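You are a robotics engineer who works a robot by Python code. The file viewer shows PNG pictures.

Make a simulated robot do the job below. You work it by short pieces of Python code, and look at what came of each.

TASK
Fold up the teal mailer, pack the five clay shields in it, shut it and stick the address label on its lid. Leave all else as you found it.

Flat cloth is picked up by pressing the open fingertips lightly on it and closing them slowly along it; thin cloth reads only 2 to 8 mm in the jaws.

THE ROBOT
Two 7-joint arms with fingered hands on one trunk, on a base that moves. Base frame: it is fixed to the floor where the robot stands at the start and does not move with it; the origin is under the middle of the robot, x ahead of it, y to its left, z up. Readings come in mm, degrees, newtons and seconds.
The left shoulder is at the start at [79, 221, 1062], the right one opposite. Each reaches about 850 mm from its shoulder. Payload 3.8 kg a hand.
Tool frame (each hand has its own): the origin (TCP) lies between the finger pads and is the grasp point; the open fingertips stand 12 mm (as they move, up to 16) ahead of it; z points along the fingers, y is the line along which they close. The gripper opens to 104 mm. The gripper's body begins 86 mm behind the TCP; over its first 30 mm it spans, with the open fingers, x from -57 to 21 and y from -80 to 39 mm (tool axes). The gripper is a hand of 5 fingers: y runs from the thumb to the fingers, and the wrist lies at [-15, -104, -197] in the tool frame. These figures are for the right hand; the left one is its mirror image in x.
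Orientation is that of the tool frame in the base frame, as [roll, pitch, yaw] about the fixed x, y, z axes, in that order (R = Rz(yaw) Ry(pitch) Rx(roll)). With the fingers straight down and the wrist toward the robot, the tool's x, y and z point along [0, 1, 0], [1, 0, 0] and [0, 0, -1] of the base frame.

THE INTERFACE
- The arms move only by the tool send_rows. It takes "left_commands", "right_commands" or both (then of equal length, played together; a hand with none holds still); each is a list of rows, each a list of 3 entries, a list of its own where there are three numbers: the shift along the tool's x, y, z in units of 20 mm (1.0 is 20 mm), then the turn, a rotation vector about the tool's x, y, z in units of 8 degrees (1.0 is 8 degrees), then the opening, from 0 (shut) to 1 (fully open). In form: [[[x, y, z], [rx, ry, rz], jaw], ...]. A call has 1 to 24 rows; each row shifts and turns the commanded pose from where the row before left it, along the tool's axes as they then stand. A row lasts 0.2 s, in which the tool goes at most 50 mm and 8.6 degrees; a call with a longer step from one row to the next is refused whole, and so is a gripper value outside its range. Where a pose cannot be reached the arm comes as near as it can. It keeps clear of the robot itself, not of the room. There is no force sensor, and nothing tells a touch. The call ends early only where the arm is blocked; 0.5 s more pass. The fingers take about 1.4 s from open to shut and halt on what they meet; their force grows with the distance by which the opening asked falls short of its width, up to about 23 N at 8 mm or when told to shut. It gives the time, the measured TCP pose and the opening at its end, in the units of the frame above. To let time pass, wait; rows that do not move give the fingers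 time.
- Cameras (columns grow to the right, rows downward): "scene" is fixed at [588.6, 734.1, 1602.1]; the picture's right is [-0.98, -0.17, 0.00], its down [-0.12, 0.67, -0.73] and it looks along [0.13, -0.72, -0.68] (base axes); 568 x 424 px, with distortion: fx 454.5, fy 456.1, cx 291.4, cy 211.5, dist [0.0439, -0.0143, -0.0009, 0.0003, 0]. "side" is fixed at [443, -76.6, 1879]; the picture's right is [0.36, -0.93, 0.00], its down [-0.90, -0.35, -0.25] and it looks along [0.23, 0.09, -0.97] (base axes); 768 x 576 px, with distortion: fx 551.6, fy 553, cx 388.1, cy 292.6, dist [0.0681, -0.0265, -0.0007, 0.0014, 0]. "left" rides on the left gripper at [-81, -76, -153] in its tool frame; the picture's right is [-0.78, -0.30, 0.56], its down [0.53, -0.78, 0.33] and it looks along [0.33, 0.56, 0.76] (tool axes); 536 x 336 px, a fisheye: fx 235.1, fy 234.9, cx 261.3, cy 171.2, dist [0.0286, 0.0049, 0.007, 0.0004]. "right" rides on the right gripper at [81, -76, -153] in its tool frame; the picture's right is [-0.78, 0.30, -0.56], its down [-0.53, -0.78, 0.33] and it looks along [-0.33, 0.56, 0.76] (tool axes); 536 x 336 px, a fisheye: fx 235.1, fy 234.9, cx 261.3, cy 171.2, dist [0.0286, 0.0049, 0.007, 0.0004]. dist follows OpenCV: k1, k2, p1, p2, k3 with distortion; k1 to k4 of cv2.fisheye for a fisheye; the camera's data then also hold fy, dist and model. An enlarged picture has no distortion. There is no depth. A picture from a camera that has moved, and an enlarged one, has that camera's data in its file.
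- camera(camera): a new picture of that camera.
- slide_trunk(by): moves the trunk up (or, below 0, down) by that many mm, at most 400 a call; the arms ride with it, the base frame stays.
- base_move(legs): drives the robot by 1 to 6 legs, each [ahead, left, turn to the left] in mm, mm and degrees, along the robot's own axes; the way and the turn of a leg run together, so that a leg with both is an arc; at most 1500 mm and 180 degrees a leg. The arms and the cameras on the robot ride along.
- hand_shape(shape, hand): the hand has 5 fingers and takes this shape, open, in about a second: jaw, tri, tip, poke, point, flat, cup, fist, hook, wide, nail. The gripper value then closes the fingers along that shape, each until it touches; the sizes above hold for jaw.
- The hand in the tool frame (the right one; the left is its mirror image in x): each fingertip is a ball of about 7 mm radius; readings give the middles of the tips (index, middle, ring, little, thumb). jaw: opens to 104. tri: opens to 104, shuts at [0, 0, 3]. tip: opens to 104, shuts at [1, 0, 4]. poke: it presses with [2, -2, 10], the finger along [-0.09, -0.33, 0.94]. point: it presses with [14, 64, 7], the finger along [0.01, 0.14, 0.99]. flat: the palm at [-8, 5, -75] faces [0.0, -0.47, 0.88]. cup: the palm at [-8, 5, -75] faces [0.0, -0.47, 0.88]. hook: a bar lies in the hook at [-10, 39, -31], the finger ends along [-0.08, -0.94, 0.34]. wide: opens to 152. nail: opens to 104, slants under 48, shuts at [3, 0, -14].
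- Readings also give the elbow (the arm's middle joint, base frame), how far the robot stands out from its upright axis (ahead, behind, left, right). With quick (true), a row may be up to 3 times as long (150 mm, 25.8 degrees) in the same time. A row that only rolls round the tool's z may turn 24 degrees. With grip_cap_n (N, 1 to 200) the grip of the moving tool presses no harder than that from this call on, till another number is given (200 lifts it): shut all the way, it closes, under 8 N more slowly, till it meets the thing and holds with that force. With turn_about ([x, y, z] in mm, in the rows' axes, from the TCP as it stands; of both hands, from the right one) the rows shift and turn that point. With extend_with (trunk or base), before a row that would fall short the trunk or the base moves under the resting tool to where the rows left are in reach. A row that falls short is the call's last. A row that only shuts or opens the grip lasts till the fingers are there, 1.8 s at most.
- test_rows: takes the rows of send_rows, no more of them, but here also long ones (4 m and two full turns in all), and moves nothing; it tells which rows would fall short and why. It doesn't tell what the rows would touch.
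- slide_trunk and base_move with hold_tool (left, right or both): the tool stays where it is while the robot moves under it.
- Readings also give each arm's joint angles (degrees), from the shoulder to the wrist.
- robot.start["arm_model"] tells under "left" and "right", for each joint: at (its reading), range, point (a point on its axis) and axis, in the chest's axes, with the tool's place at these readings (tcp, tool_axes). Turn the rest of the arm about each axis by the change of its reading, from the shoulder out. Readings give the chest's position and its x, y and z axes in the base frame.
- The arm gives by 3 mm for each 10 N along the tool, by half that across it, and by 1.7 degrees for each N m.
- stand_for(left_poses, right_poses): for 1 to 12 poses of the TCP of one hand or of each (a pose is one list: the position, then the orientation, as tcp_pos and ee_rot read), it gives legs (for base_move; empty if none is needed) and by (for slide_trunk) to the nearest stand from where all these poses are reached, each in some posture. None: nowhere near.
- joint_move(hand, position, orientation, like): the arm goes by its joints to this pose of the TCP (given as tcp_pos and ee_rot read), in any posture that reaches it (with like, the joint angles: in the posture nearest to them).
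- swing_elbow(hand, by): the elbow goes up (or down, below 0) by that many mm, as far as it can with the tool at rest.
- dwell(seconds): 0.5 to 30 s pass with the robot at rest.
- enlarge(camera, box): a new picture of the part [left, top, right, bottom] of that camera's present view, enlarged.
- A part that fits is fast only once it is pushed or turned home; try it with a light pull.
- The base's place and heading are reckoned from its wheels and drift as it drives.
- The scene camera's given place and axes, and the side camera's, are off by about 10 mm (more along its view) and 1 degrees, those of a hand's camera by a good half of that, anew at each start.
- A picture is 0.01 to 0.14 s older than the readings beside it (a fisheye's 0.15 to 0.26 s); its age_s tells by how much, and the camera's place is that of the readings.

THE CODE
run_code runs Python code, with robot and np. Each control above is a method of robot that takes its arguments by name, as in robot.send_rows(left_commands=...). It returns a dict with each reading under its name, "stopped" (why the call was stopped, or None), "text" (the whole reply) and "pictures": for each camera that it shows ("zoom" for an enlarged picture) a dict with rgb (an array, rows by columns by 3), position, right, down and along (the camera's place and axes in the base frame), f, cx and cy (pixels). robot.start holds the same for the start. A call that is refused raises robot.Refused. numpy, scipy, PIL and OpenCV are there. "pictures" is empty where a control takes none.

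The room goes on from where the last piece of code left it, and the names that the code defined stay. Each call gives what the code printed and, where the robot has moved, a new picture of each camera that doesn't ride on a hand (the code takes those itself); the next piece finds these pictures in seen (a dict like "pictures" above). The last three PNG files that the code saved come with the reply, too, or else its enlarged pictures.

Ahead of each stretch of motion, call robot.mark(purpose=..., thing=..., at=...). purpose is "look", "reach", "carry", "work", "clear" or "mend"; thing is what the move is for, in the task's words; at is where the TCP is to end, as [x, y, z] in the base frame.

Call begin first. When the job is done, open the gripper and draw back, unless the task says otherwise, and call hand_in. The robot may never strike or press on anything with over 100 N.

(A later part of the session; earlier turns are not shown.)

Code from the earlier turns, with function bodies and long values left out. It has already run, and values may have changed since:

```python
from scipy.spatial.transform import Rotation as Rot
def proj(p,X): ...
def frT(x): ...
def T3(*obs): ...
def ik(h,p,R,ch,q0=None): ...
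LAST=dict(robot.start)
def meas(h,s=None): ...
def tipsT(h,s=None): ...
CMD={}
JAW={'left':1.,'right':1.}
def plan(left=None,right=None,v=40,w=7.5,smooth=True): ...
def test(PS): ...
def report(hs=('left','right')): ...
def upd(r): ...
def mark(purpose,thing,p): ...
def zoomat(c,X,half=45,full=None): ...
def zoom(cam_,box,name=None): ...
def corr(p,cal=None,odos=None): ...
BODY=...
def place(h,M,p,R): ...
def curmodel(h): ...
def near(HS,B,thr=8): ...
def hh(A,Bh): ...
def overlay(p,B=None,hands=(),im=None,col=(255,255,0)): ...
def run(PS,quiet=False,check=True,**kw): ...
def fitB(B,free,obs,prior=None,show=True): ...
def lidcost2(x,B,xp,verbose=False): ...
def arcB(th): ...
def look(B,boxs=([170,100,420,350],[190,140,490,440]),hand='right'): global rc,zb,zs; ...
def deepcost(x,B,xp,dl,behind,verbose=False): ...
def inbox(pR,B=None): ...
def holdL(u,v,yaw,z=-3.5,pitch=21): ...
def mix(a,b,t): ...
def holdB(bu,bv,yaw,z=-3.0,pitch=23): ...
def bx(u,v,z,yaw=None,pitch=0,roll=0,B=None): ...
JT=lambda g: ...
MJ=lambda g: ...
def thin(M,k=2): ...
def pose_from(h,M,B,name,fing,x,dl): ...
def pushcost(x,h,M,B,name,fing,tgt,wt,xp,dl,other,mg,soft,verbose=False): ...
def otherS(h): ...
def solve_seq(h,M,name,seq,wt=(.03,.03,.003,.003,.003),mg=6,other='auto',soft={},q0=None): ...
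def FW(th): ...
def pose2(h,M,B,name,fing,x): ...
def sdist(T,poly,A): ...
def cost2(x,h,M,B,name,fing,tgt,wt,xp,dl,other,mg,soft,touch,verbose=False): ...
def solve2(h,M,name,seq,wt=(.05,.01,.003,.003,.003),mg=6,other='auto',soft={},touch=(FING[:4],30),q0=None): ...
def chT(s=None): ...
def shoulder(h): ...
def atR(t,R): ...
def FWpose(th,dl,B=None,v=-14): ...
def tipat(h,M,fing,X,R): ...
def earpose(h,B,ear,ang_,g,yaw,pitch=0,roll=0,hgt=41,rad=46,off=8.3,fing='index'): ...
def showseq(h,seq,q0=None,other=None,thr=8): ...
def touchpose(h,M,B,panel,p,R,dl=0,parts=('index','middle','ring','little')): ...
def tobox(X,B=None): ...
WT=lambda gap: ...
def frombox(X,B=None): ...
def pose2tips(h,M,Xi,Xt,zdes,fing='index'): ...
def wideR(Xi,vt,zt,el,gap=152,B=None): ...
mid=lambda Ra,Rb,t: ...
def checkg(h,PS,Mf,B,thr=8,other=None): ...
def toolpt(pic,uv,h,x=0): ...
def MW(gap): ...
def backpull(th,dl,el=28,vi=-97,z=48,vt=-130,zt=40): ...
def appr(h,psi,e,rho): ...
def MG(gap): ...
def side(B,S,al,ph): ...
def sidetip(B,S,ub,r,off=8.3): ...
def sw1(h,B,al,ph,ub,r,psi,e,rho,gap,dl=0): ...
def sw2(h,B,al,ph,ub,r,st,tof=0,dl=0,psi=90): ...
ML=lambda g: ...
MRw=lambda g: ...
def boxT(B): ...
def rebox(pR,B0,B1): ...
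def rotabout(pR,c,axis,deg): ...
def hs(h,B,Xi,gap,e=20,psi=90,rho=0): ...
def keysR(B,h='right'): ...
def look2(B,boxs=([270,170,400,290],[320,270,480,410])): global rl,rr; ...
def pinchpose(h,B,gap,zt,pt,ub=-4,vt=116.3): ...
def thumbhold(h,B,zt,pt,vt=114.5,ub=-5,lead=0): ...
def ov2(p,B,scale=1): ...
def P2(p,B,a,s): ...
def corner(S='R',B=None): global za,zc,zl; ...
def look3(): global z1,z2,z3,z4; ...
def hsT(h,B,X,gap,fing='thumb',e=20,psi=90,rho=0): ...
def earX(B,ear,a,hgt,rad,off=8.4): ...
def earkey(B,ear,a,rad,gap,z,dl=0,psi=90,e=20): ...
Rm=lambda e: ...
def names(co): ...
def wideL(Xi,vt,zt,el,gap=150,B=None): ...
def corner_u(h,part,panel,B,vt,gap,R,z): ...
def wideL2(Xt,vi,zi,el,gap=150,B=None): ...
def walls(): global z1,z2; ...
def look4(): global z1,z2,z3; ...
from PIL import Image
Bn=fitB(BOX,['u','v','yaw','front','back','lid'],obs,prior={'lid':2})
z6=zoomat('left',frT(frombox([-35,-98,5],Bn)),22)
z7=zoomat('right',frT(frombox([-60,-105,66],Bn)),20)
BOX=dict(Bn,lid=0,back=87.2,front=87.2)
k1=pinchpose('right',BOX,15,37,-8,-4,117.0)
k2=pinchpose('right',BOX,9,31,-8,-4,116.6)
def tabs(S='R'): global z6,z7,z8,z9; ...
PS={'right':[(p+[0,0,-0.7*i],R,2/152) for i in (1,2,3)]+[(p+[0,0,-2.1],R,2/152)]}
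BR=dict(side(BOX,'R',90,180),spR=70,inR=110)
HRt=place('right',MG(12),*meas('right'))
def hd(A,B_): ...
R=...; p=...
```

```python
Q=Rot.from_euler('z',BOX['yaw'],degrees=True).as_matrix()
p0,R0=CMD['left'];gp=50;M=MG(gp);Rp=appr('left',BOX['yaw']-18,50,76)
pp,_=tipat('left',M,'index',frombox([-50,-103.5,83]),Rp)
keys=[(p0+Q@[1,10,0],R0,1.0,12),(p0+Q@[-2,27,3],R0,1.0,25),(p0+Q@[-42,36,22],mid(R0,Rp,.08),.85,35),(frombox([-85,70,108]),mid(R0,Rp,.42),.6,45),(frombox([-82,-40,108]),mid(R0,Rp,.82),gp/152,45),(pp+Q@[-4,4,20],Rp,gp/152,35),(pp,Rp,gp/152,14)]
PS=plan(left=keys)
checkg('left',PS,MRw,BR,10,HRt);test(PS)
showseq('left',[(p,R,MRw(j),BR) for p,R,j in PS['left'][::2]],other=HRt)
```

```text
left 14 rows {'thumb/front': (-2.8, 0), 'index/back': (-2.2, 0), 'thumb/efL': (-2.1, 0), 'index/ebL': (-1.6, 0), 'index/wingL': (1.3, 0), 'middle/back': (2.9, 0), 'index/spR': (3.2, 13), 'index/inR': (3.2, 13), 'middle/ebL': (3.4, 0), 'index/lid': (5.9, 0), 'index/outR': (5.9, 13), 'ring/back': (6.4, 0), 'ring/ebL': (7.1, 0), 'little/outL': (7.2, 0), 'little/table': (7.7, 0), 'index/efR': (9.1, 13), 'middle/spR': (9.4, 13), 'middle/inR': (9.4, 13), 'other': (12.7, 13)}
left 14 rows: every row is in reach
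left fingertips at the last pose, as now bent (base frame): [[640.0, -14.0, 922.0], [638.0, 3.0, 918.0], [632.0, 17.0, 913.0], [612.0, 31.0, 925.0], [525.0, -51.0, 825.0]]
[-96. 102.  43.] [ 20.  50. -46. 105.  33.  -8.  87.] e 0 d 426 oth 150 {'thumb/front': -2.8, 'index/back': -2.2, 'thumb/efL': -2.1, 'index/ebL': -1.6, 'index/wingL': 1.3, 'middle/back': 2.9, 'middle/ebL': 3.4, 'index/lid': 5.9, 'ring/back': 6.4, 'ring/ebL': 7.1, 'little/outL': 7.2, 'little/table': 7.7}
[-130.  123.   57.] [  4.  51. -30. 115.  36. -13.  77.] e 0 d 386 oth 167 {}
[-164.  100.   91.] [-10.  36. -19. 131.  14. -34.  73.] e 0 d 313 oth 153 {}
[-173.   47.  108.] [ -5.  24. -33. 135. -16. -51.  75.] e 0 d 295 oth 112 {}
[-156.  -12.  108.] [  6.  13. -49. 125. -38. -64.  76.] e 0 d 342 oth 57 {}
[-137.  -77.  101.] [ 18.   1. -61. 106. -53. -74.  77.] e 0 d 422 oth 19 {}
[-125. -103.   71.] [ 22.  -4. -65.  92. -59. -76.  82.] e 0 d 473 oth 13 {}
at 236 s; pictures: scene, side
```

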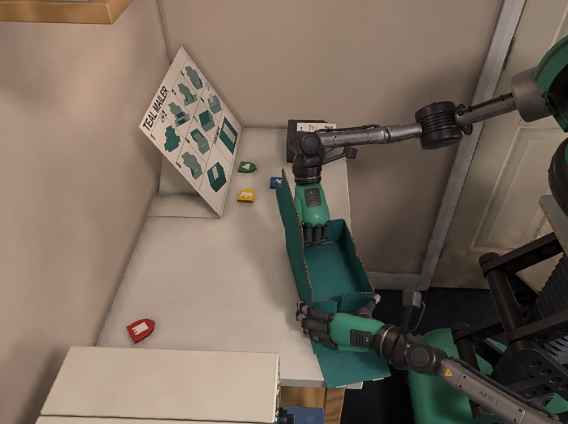

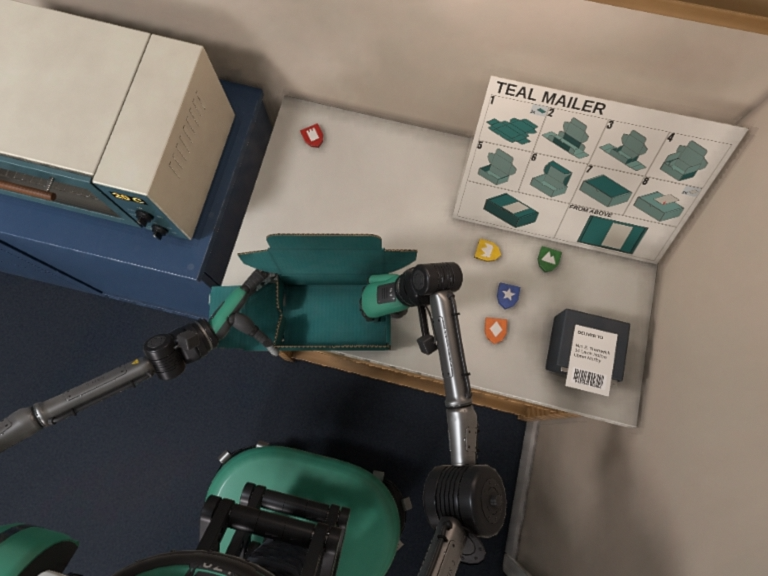

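```python
PS['left']=[(p0+Q@[0,1,0],R0,1.0)]+PS['left']
mark('reach','top of the right double wall',pp)
run(PS,grip_cap_n=14)
print(tobox(tipsT('left')).round(1))
def tabs2(S='R'):
    global z6,z7,z8,z9
    s=-1 if S=='R' else 1;o='left' if S=='R' else 'right';m='right' if S=='R' else 'left'
    z6=zoomat(o,frT(frombox([-50,s*104,70])),45);z7=zoomat(m,frT(frombox([-52,s*105,70])),32)
    z8=zoomat('scene',frT(frombox([-20,s*100,35])),34);z9=zoomat('side',frT(frombox([-40,s*100,30])),28)
    f=lambda z:np.array(Image.fromarray(z['rgb']).resize((760,int(760*z['rgb'].shape[0]/z['rgb'].shape[1])),Image.LANCZOS))
    Image.fromarray(z6['rgb']).resize((700,700),Image.LANCZOS).save('a.png');Image.fromarray(z7['rgb']).resize((700,700),Image.LANCZOS).save('b.png')
    Image.fromarray(np.vstack([f(z8),f(z9)])).save('c.png')
tabs2()
```

```text
left tcp [-125.2 -102.3   63.8] err [-0.5  0.8 -1.2] rot err [ 0.2 -0.1  0.2] gap 50.6 q [ 36.   1. -77.  91. -46. -86.  91.] elbow [-407.  223.  135.]
   tips [[-99.1, -103.1, 80.1], [-99.6, -85.1, 78.9], [-103.6, -69.8, 80.7], [-111.7, -54.1, 88.4], [-148.9, -109.2, 40.3]]
[[ -51.7 -103.    80.1]
 [ -47.8  -85.4   78.9]
 [ -48.   -69.6   80.7]
 [ -52.1  -52.4   88.4]
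 [-101.5  -96.9   40.3]]
at 240 s; pictures: scene, side, a.png, b.png, c.png
```

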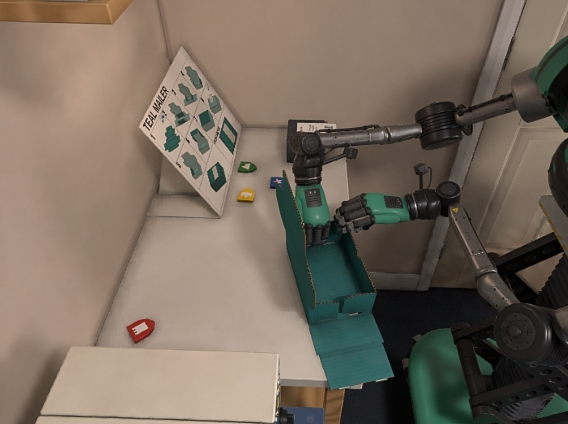

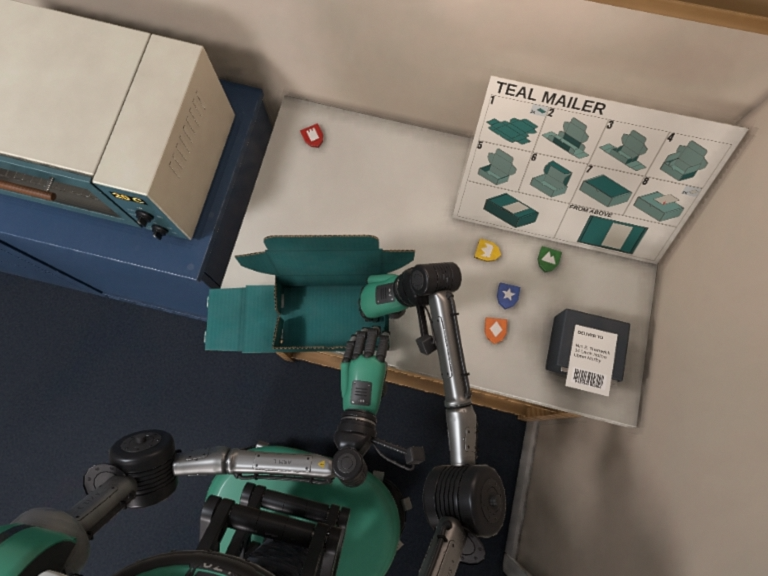

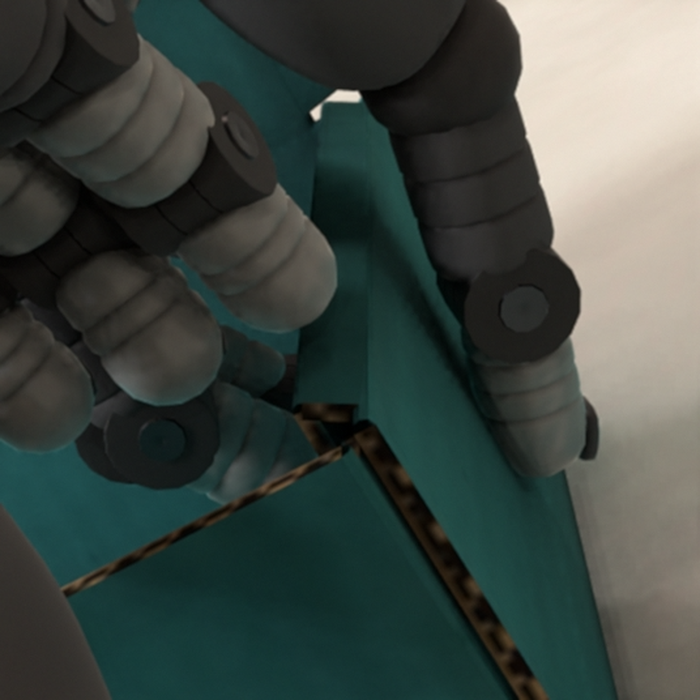

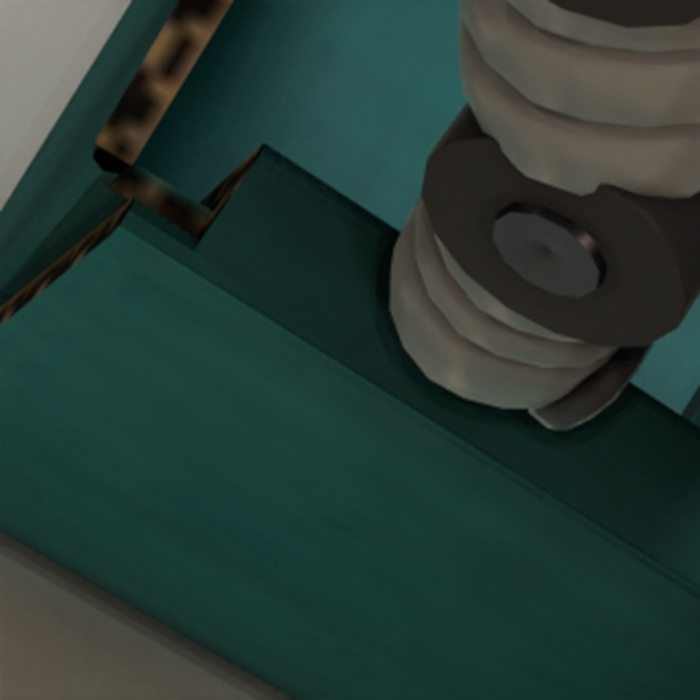

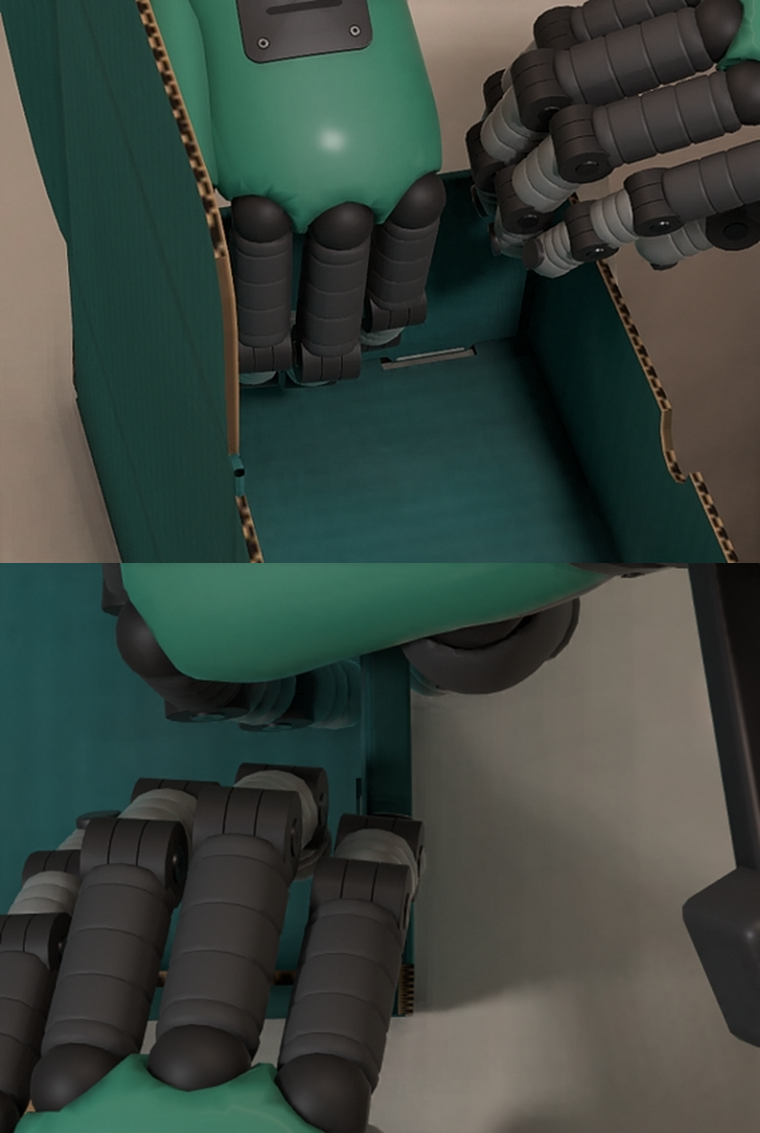

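```python
p,R=CMD['left']
PS={'left':[(p+Q@d,R,JAW['left']) for d in ([0,-1.2,-1.5],[0,-1.5,-3.5],[0,-1.5,-5.5],[0,-1.5,-7])]}
mark('work','top of the right double wall',PS['left'][-1][0])
run(PS)
print(tobox(tipsT('left')).round(1));report(['right'])
tabs2()
```

```text
left tcp [-123.5 -104.5   60.1] err [0.9 0.2 2.1] rot err [ 0.1 -0.1  0.2] gap 49.9 q [ 35.   0. -77.  90. -47. -85.  92.] elbow [-406.  219.  133.]
   tips [[-96.3, -104.0, 77.8], [-97.9, -87.2, 75.2], [-101.9, -71.9, 76.9], [-110.0, -56.2, 84.6], [-146.3, -111.5, 37.4]]
[[ -49.2 -104.6   77.8]
 [ -46.7  -87.9   75.2]
 [ -46.8  -72.1   76.9]
 [ -50.9  -54.9   84.6]
 [ -99.5  -99.7   37.4]]
right tcp [-53.4 -90.3  32.4] err [-0.8  2.1  2.4] rot err [ 0.2 -0.1  0.2] gap 8.5 q [ 55.  19. -39.  64.  69. -92. -78.] elbow [-330. -274.  219.]
   tips [[-60.9, -83.9, 28.3], [-46.1, -79.4, 28.1], [-30.5, -70.7, 31.8], [-15.2, -68.6, 43.5], [-50.0, -99.6, 31.6]]
at 241 s; pictures: scene, side, a.png, b.png, c.png
```

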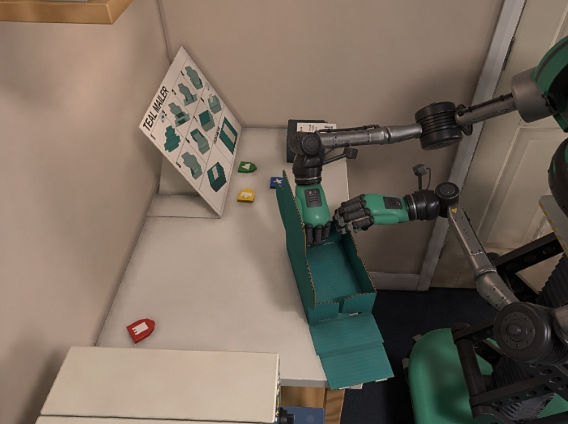

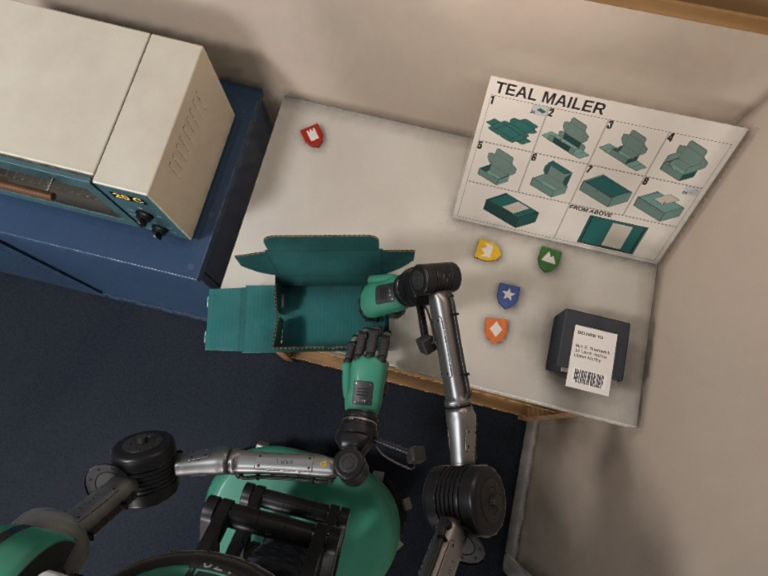

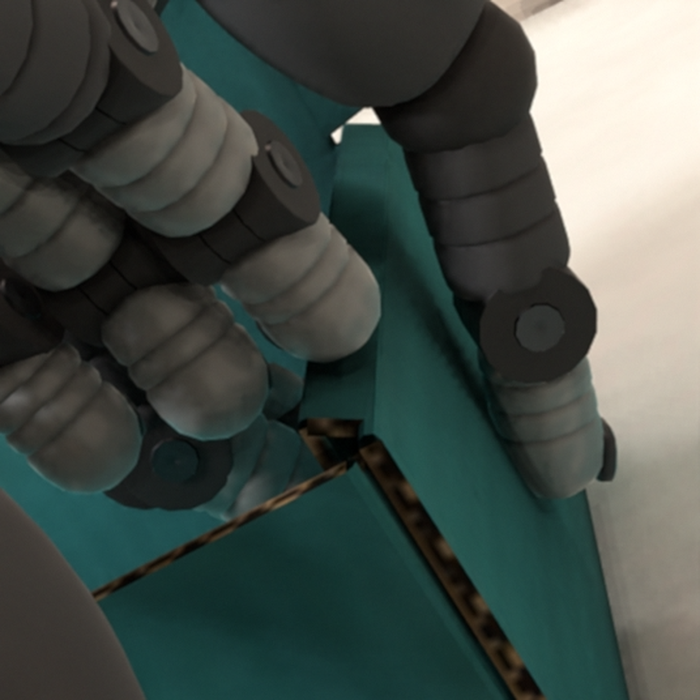

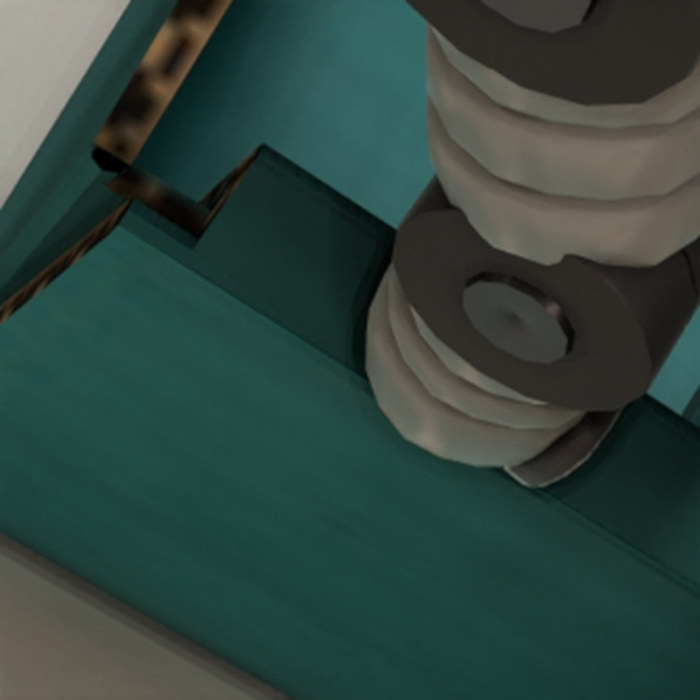

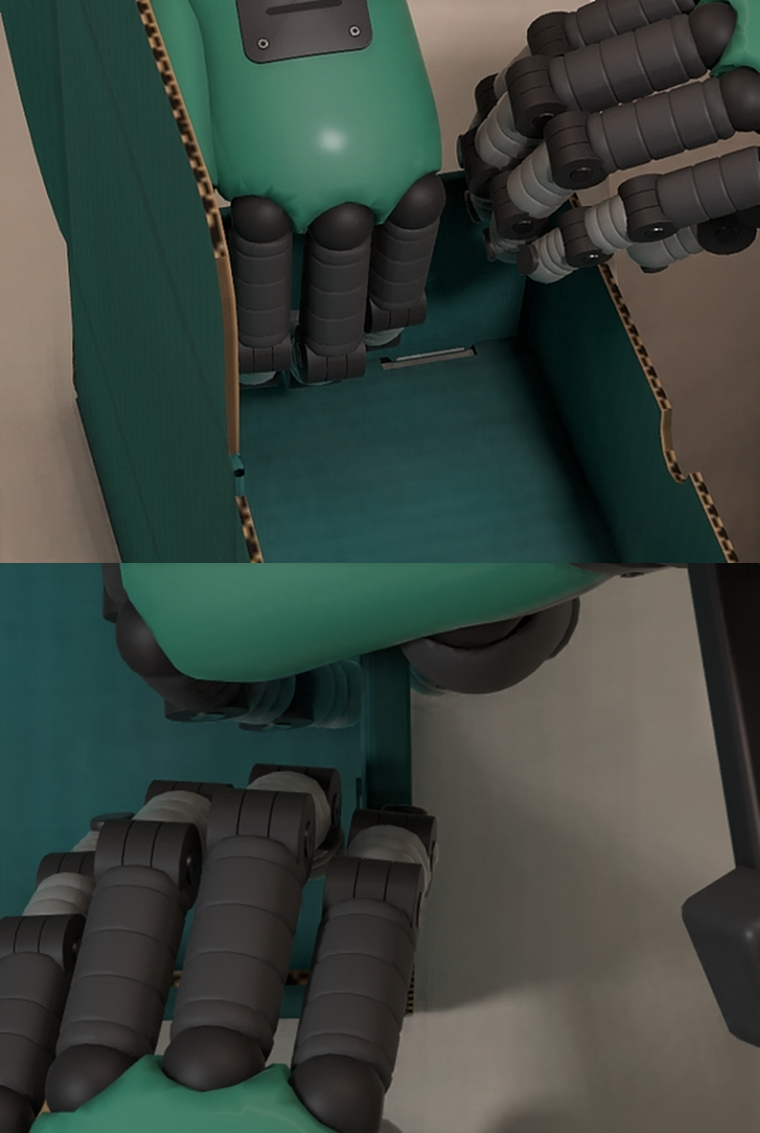

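```python
s0=zoomat('scene',frT(frombox([-35,-101,2])),14)
p,R=CMD['right'];pl,Rl=CMD['left']
PS={'right':[(p+[0,0,0.7*min(i,3)]+Q@[0,0.6*i,0],R,g/152) for i,g in enumerate((6,9,12,15,17),1)],'left':[(pl+[0,0,-min(i,3)*0.7],Rl,JAW['left']) for i in range(1,6)]}
run(PS)
print(tobox(tipsT('left')).round(1),tobox(tipsT('right')).round(1))
s1=zoomat('scene',frT(frombox([-35,-101,2])),14)
tabs2();Image.fromarray(np.vstack([s0['rgb'],s1['rgb']])).save('a.png')
```

```text
right tcp [-51.7 -88.3  30.7] err [ 1.7  1.1 -1.4] rot err [0.2 0.  0.2] gap 19.0 q [ 55.  19. -40.  64.  69. -92. -78.] elbow [-331. -270.  219.]
   tips [[-59.9, -75.4, 25.8], [-44.6, -71.8, 26.3], [-28.1, -68.3, 29.3], [-15.1, -62.0, 40.5], [-46.8, -102.6, 31.2]]
left tcp [-123.9 -104.2   58. ] err [0.4 0.4 2.1] rot err [ 0.1 -0.4  0.2] gap 50.5 q [ 35.   0. -78.  90. -47. -85.  92.] elbow [-407.  221.  134.]
   tips [[-95.1, -104.4, 76.0], [-98.4, -87.0, 73.2], [-102.4, -71.7, 74.9], [-110.6, -56.0, 82.6], [-146.6, -111.2, 35.2]]
[[ -48.1 -105.2   76. ]
 [ -47.1  -87.5   73.2]
 [ -47.3  -71.7   74.9]
 [ -51.4  -54.5   82.6]
 [ -99.7  -99.4   35.2]] [[  -7.   -85.6   25.8]
 [   8.7  -85.8   26.3]
 [  25.6  -86.5   29.3]
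 [  39.7  -83.5   40.5]
 [  -0.8 -115.2   31.2]]
at 243 s; pictures: scene, side, b.png, c.png, a.png
```

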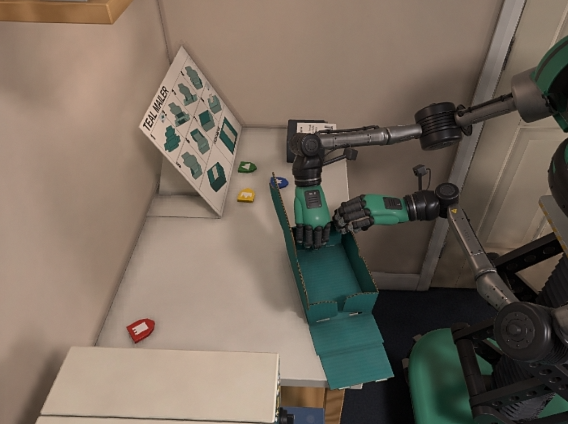

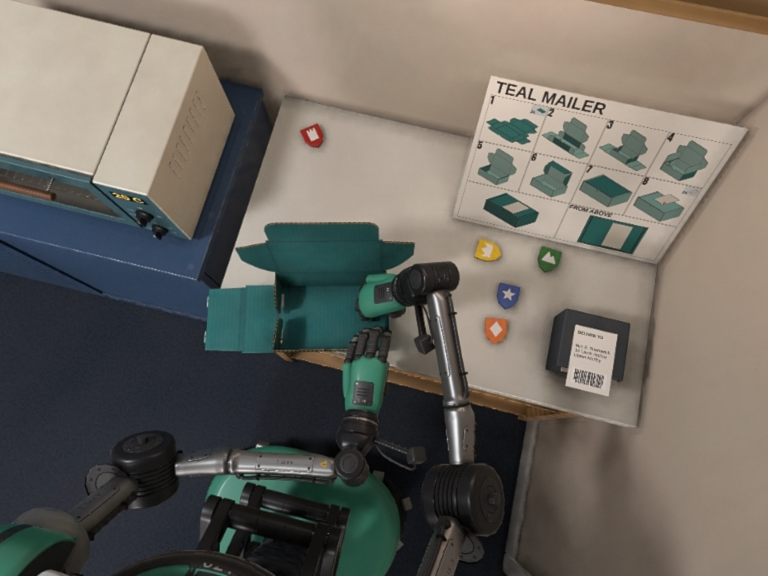

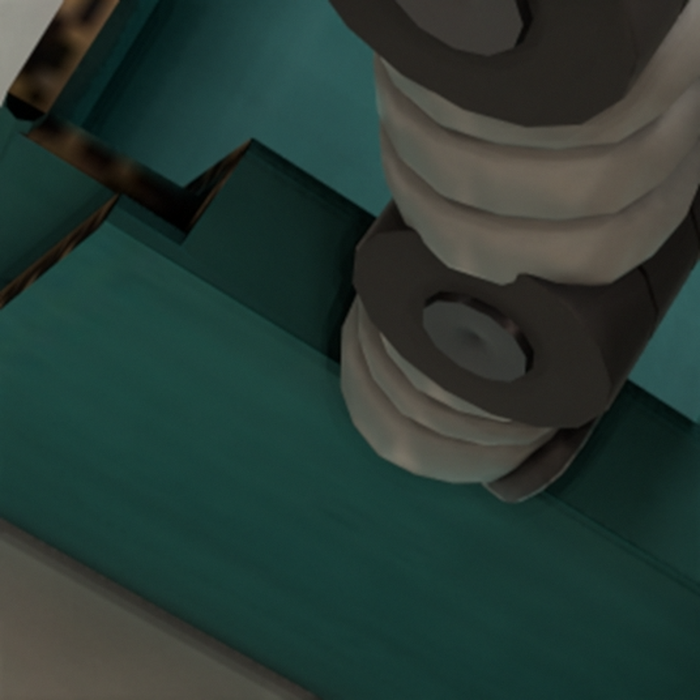

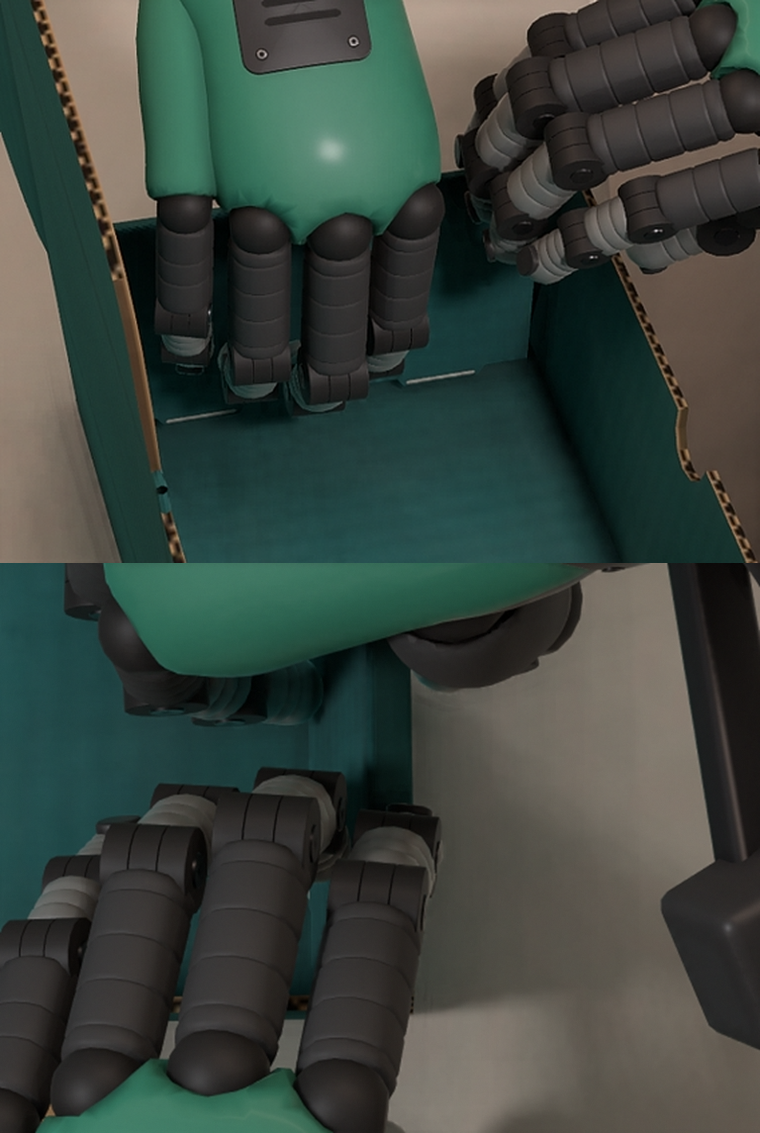

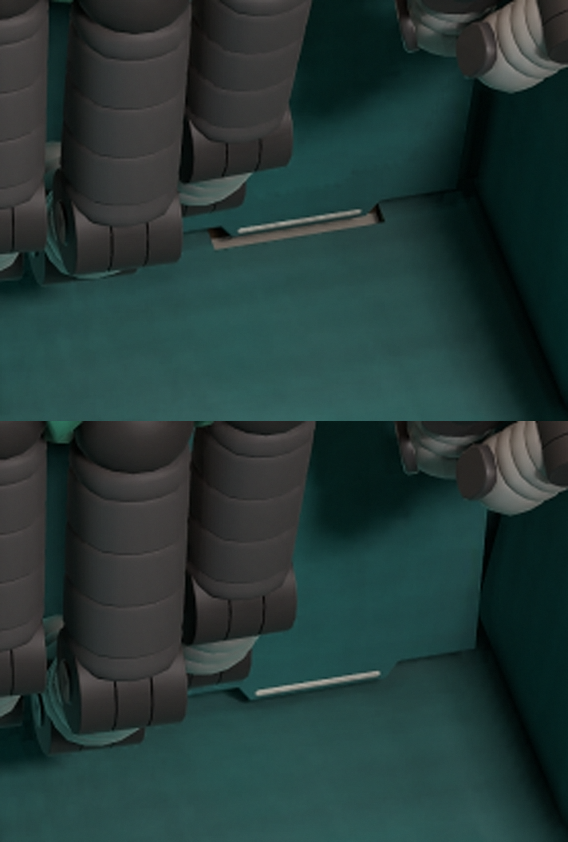

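```python
z1=zoom('side',[235,215,435,365]);Image.fromarray(overlay(z1,BOX)).save('a.png')
z6=zoomat('left',frT(frombox([-58,-102,70])),25);Image.fromarray(z6['rgb']).resize((1072,1072),Image.LANCZOS).save('b.png')
z7=zoomat('right',frT(frombox([-60,-102,70])),25);Image.fromarray(z7['rgb']).resize((1072,1072),Image.LANCZOS).save('c.png')
print(LAST['left_fingertips'],LAST['right_fingertips'])
```

```text
[[-6.4, 33.0, 5.0], [11.5, 32.1, 4.2], [26.7, 33.1, -0.3], [41.9, 34.8, -12.1], [-0.6, -32.8, 3.0]] [[4.8, 15.1, 2.9], [-10.9, 14.7, 2.4], [-27.8, 13.6, -0.5], [-41.9, 15.0, -11.9], [-1.2, -15.0, 1.6]]
at 243 s; pictures: a.png, b.png, c.png
```

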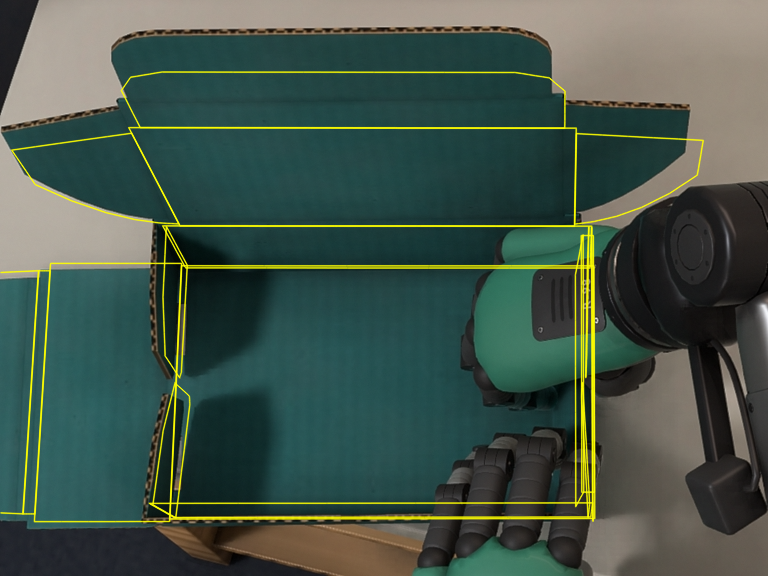

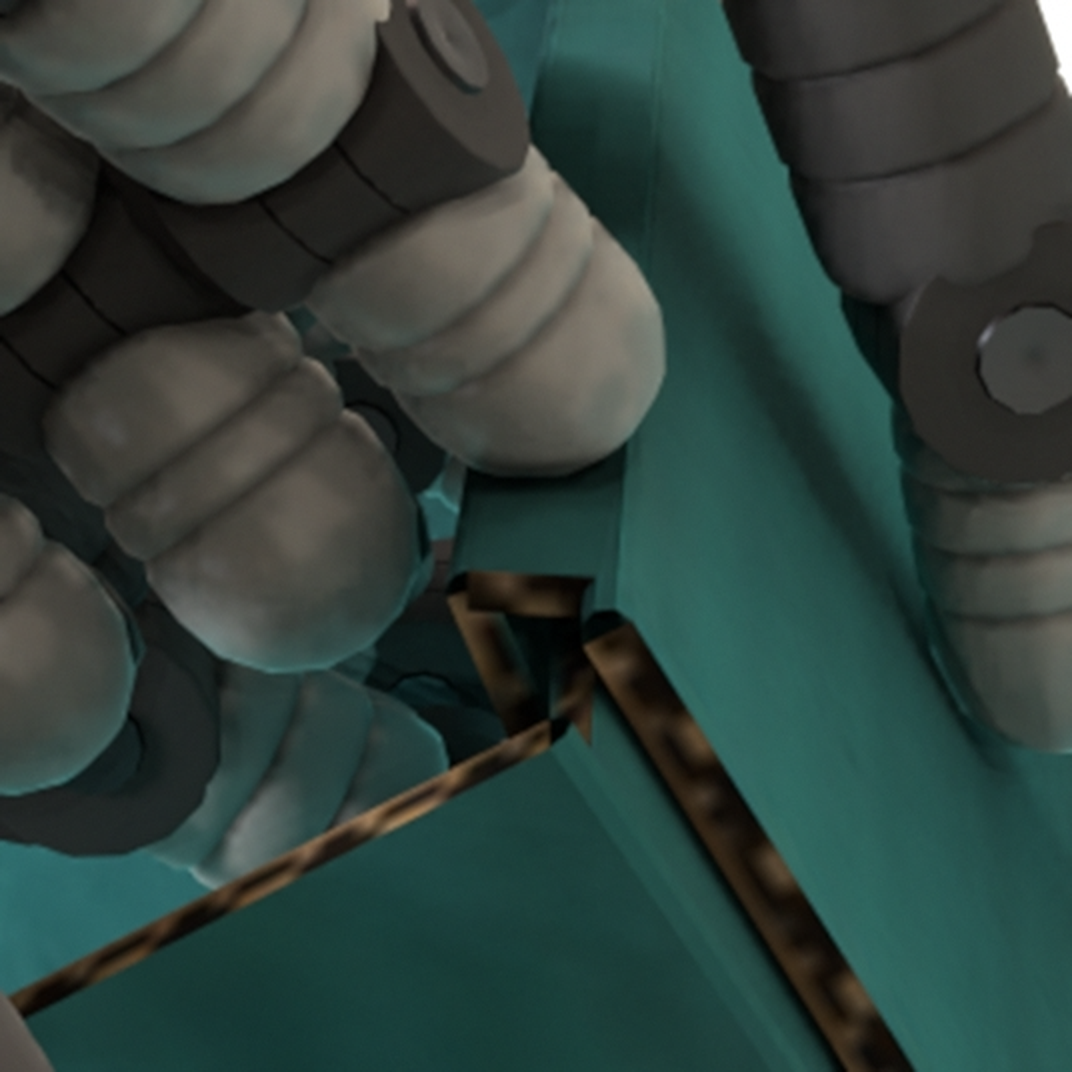

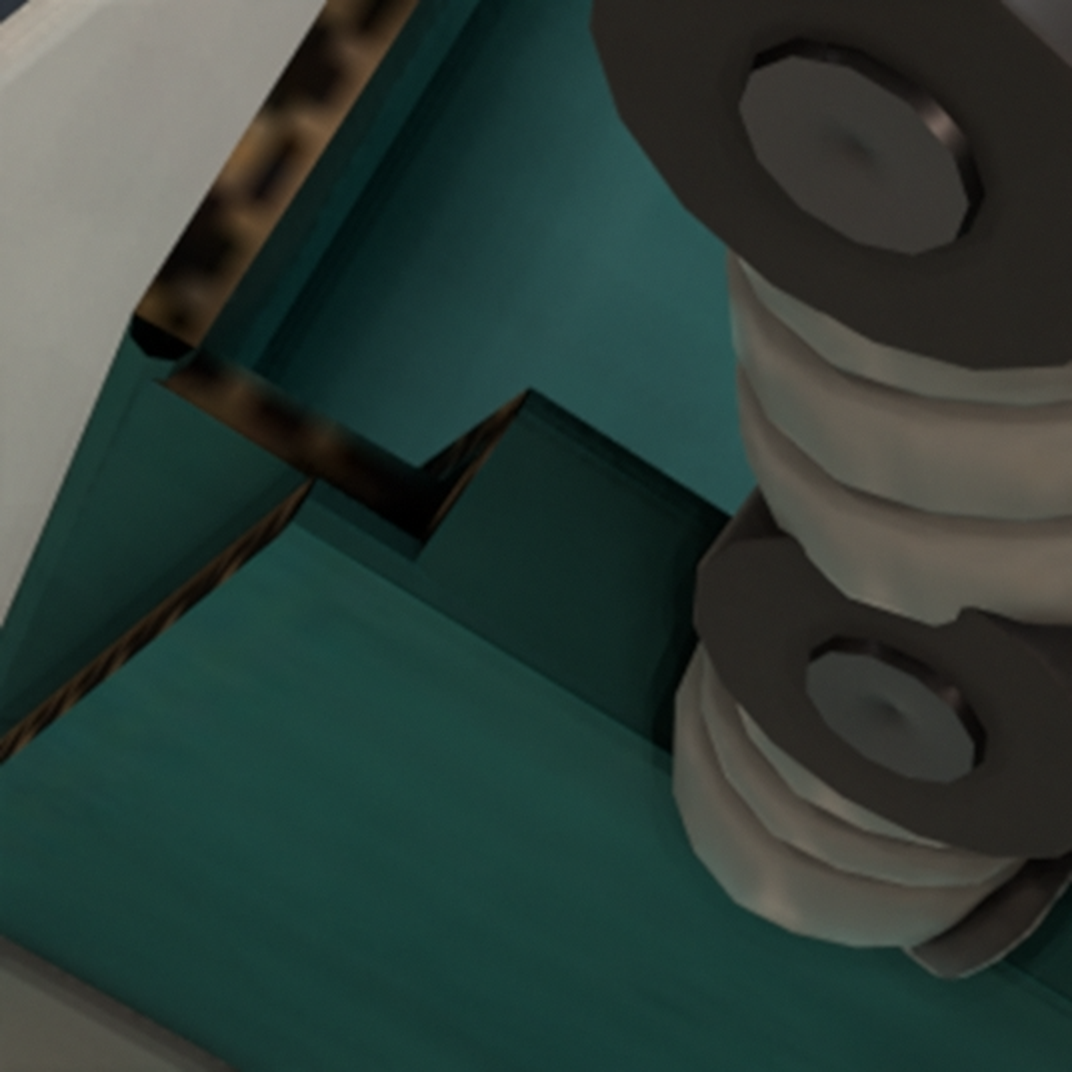

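```python
obs=[(z1,'front',-133.2,106,142,521),(z1,'outL',-68,176.5,27,528),(z1,'outL',68,176.5,44,271),(z1,'tuck',263.5,92.5,124,99),(z1,'lid',263.5,-97.5,564,95),(z1,'tuck',324.5,72,148,31),(z1,'tuck',324.5,-72,500,29),(z1,'back',133.5,106,153,221),(z1,'back',133.5,-106,581,214)]
Bn=fitB(BOX,['u','v','yaw','front','back','lid'],obs,prior={'lid':2})
print(z6['f'],z7['f'])
for n,a,b in [('A',(468,572),(530,391)),('B',(595,578),(420,555)),('F',(530,343),(850,790)),('outer top corner',(632,625),(300,515)),('front top corner',(553,745),(135,318))]:
    X,e=T3((z6,a[0]/2,a[1]/2),(z7,b[0]/2,b[1]/2));print(n,tobox(X,Bn).round(1),np.round(e,1))
print(tobox(tipsT('left'),Bn).round(1),tobox(tipsT('right'),Bn).round(1))
for z in (z6,z7): print(proj(corr(z),frT(tipsT('left')[0]))*2, np.linalg.norm(frT(tipsT('left')[0])-corr(z)['position']))
Bx=dict(side(Bn,'R',90,172),spR=61,inR=111)
Image.fromarray(overlay(z6,Bx)).resize((1072,1072),Image.LANCZOS).save('b.png');Image.fromarray(overlay(z1,Bx)).save('a.png')
```

```text
{'u': -76.0, 'v': 13.2, 'yaw': 14.8, 'front': 82.9, 'back': 83.2, 'lid': -0.3} res [-0.3 -0.   0.3  0.4 -2.1 -0.4  2.3  0.5 -0.4 -0.1  1.2  0.4  0.4 -0.5 -0.6 -0.4 -0.3  0.2]
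1999.6 1999.6
A [[ -63.7 -102.2   71.8]] [0.3 0.3]
B [[ -63.6 -107.8   68.4]] [0.1 0.1]
F [[ -48.  -108.5   75.5]] [1.1 1.1]
outer top corner [[ -67.7 -108.7   67. ]] [0.2 0.2]
front top corner [[ -75.8 -105.    66.5]] [0.2 0.2]
[[ -48.5 -108.8   76. ]
 [ -47.3  -91.1   73.2]
 [ -47.2  -75.3   74.9]
 [ -51.1  -58.    82.6]
 [-100.1 -102.2   35.2]] [[  -7.1  -89.7   25.8]
 [   8.6  -90.2   26.3]
 [  25.5  -91.1   29.3]
 [  39.6  -88.3   40.5]
 [  -1.4 -119.4   31.2]]
[[549.7 331.8]] 202.85127535156107
[[853.8 759. ]] 139.35322964112925
at 243 s; pictures: b.png, a.png
```

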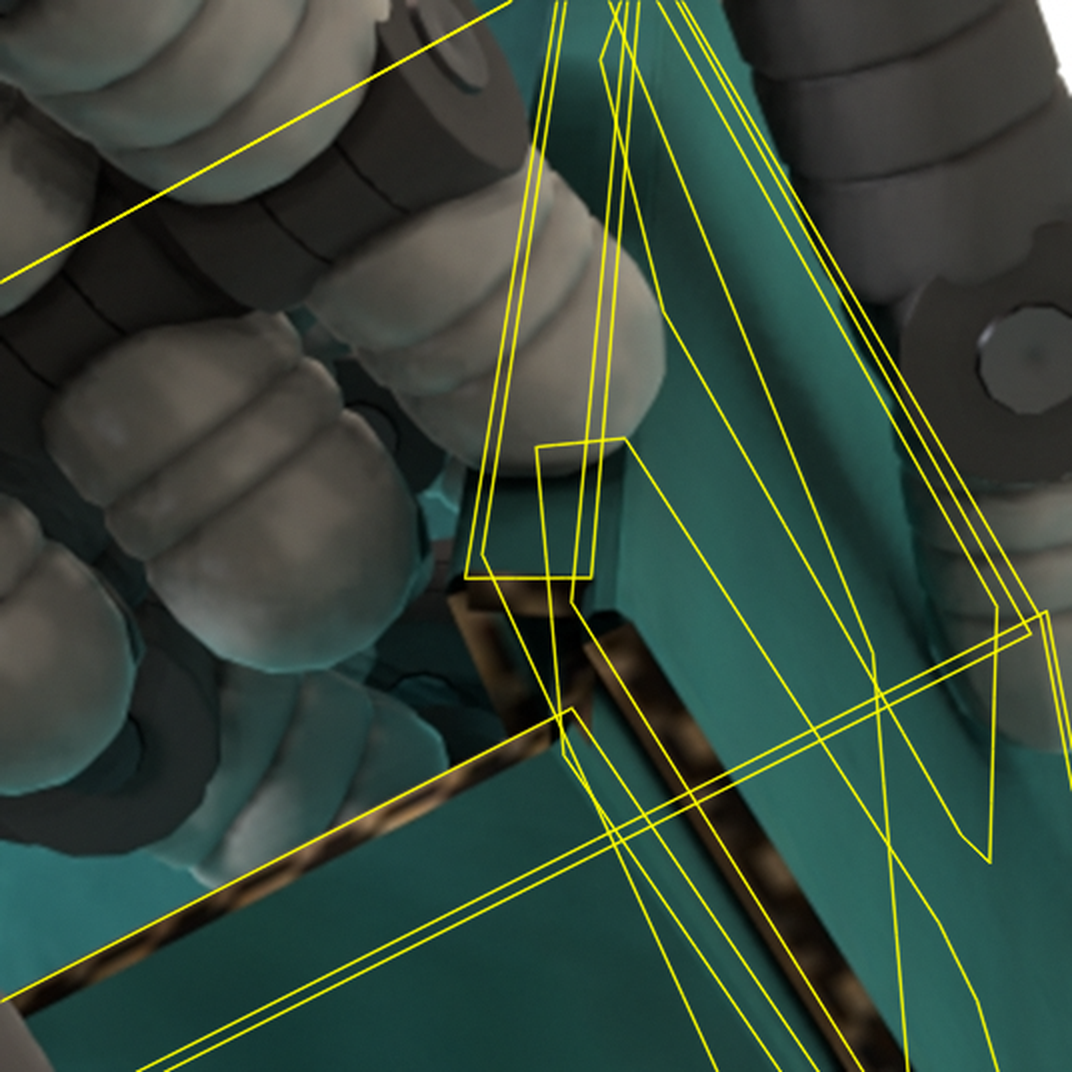

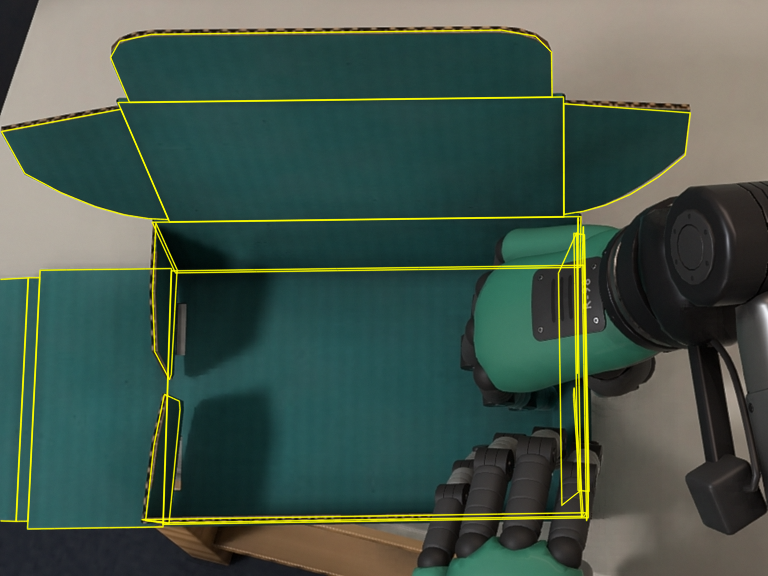

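```python
BOX=dict(Bn,lid=0);Q=Rot.from_euler('z',BOX['yaw'],degrees=True).as_matrix()
p,R=CMD['right'];pl,Rl=CMD['left'];jl=JAW['left']
dl=[[0,0,4],[0,1.5,8],[0,5,9],[0,5.7,7.5],[0,5.7,6],[0,5.7,6],[0,5.7,6]]
PS={'right':[(p+Q@[0,0.1*i,0],R,g/152) for i,g in enumerate((13,9,6,6,6,6,6),1)],'left':[(pl+Q@d,Rl,jl) for d in dl]}
mark('mend','right inner wall of the mailer',PS['left'][-1][0])
run(PS,grip_cap_n=200)
print(tobox(tipsT('left')).round(1),tobox(tipsT('right')).round(1))
def tabs3():
    global z6,z7,s1
    z6=zoomat('left',frT(frombox([-58,-102,70])),25);z7=zoomat('right',frT(frombox([-60,-102,70])),25);s1=zoomat('scene',frT(frombox([-35,-101,2])),12)
    Image.fromarray(z6['rgb']).save('a.png');Image.fromarray(z7['rgb']).save('b.png');Image.fromarray(s1['rgb']).resize((852,632),Image.LANCZOS).save('c.png')
tabs3()
```

```text
right tcp [-54.3 -88.   30.2] err [-0.7  0.8 -1.9] rot err [ 0.2 -0.   0.3] gap 11.5 q [ 55.  19. -39.  64.  69. -92. -78.] elbow [-327. -273.  219.]
   tips [[-62.6, -78.9, 25.2], [-46.9, -74.9, 25.5], [-30.3, -70.8, 28.1], [-16.1, -65.4, 41.0], [-51.3, -96.4, 29.3]]
left tcp [-125.2  -98.3   62. ] err [0.6 0.8 0.1] rot err [ 0.2 -0.   0.2] gap 49.0 q [ 35.   1. -77.  92. -47. -86.  91.] elbow [-409.  225.  134.]
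   tips [[-97.7, -98.5, 79.6], [-99.6, -81.1, 77.1], [-103.6, -65.8, 78.8], [-111.7, -50.1, 86.6], [-148.1, -105.3, 39.3]]
[[ -49.5 -102.4   79.6]
 [ -46.9  -85.1   77.1]
 [ -46.8  -69.3   78.8]
 [ -50.6  -52.    86.6]
 [ -99.9  -96.1   39.3]] [[ -10.5  -92.5   25.2]
 [   5.7  -92.6   25.5]
 [  22.8  -92.9   28.1]
 [  37.9  -91.3   41. ]
 [  -4.1 -112.3   29.3]]
at 246 s; pictures: scene, side, a.png, b.png, c.png
```

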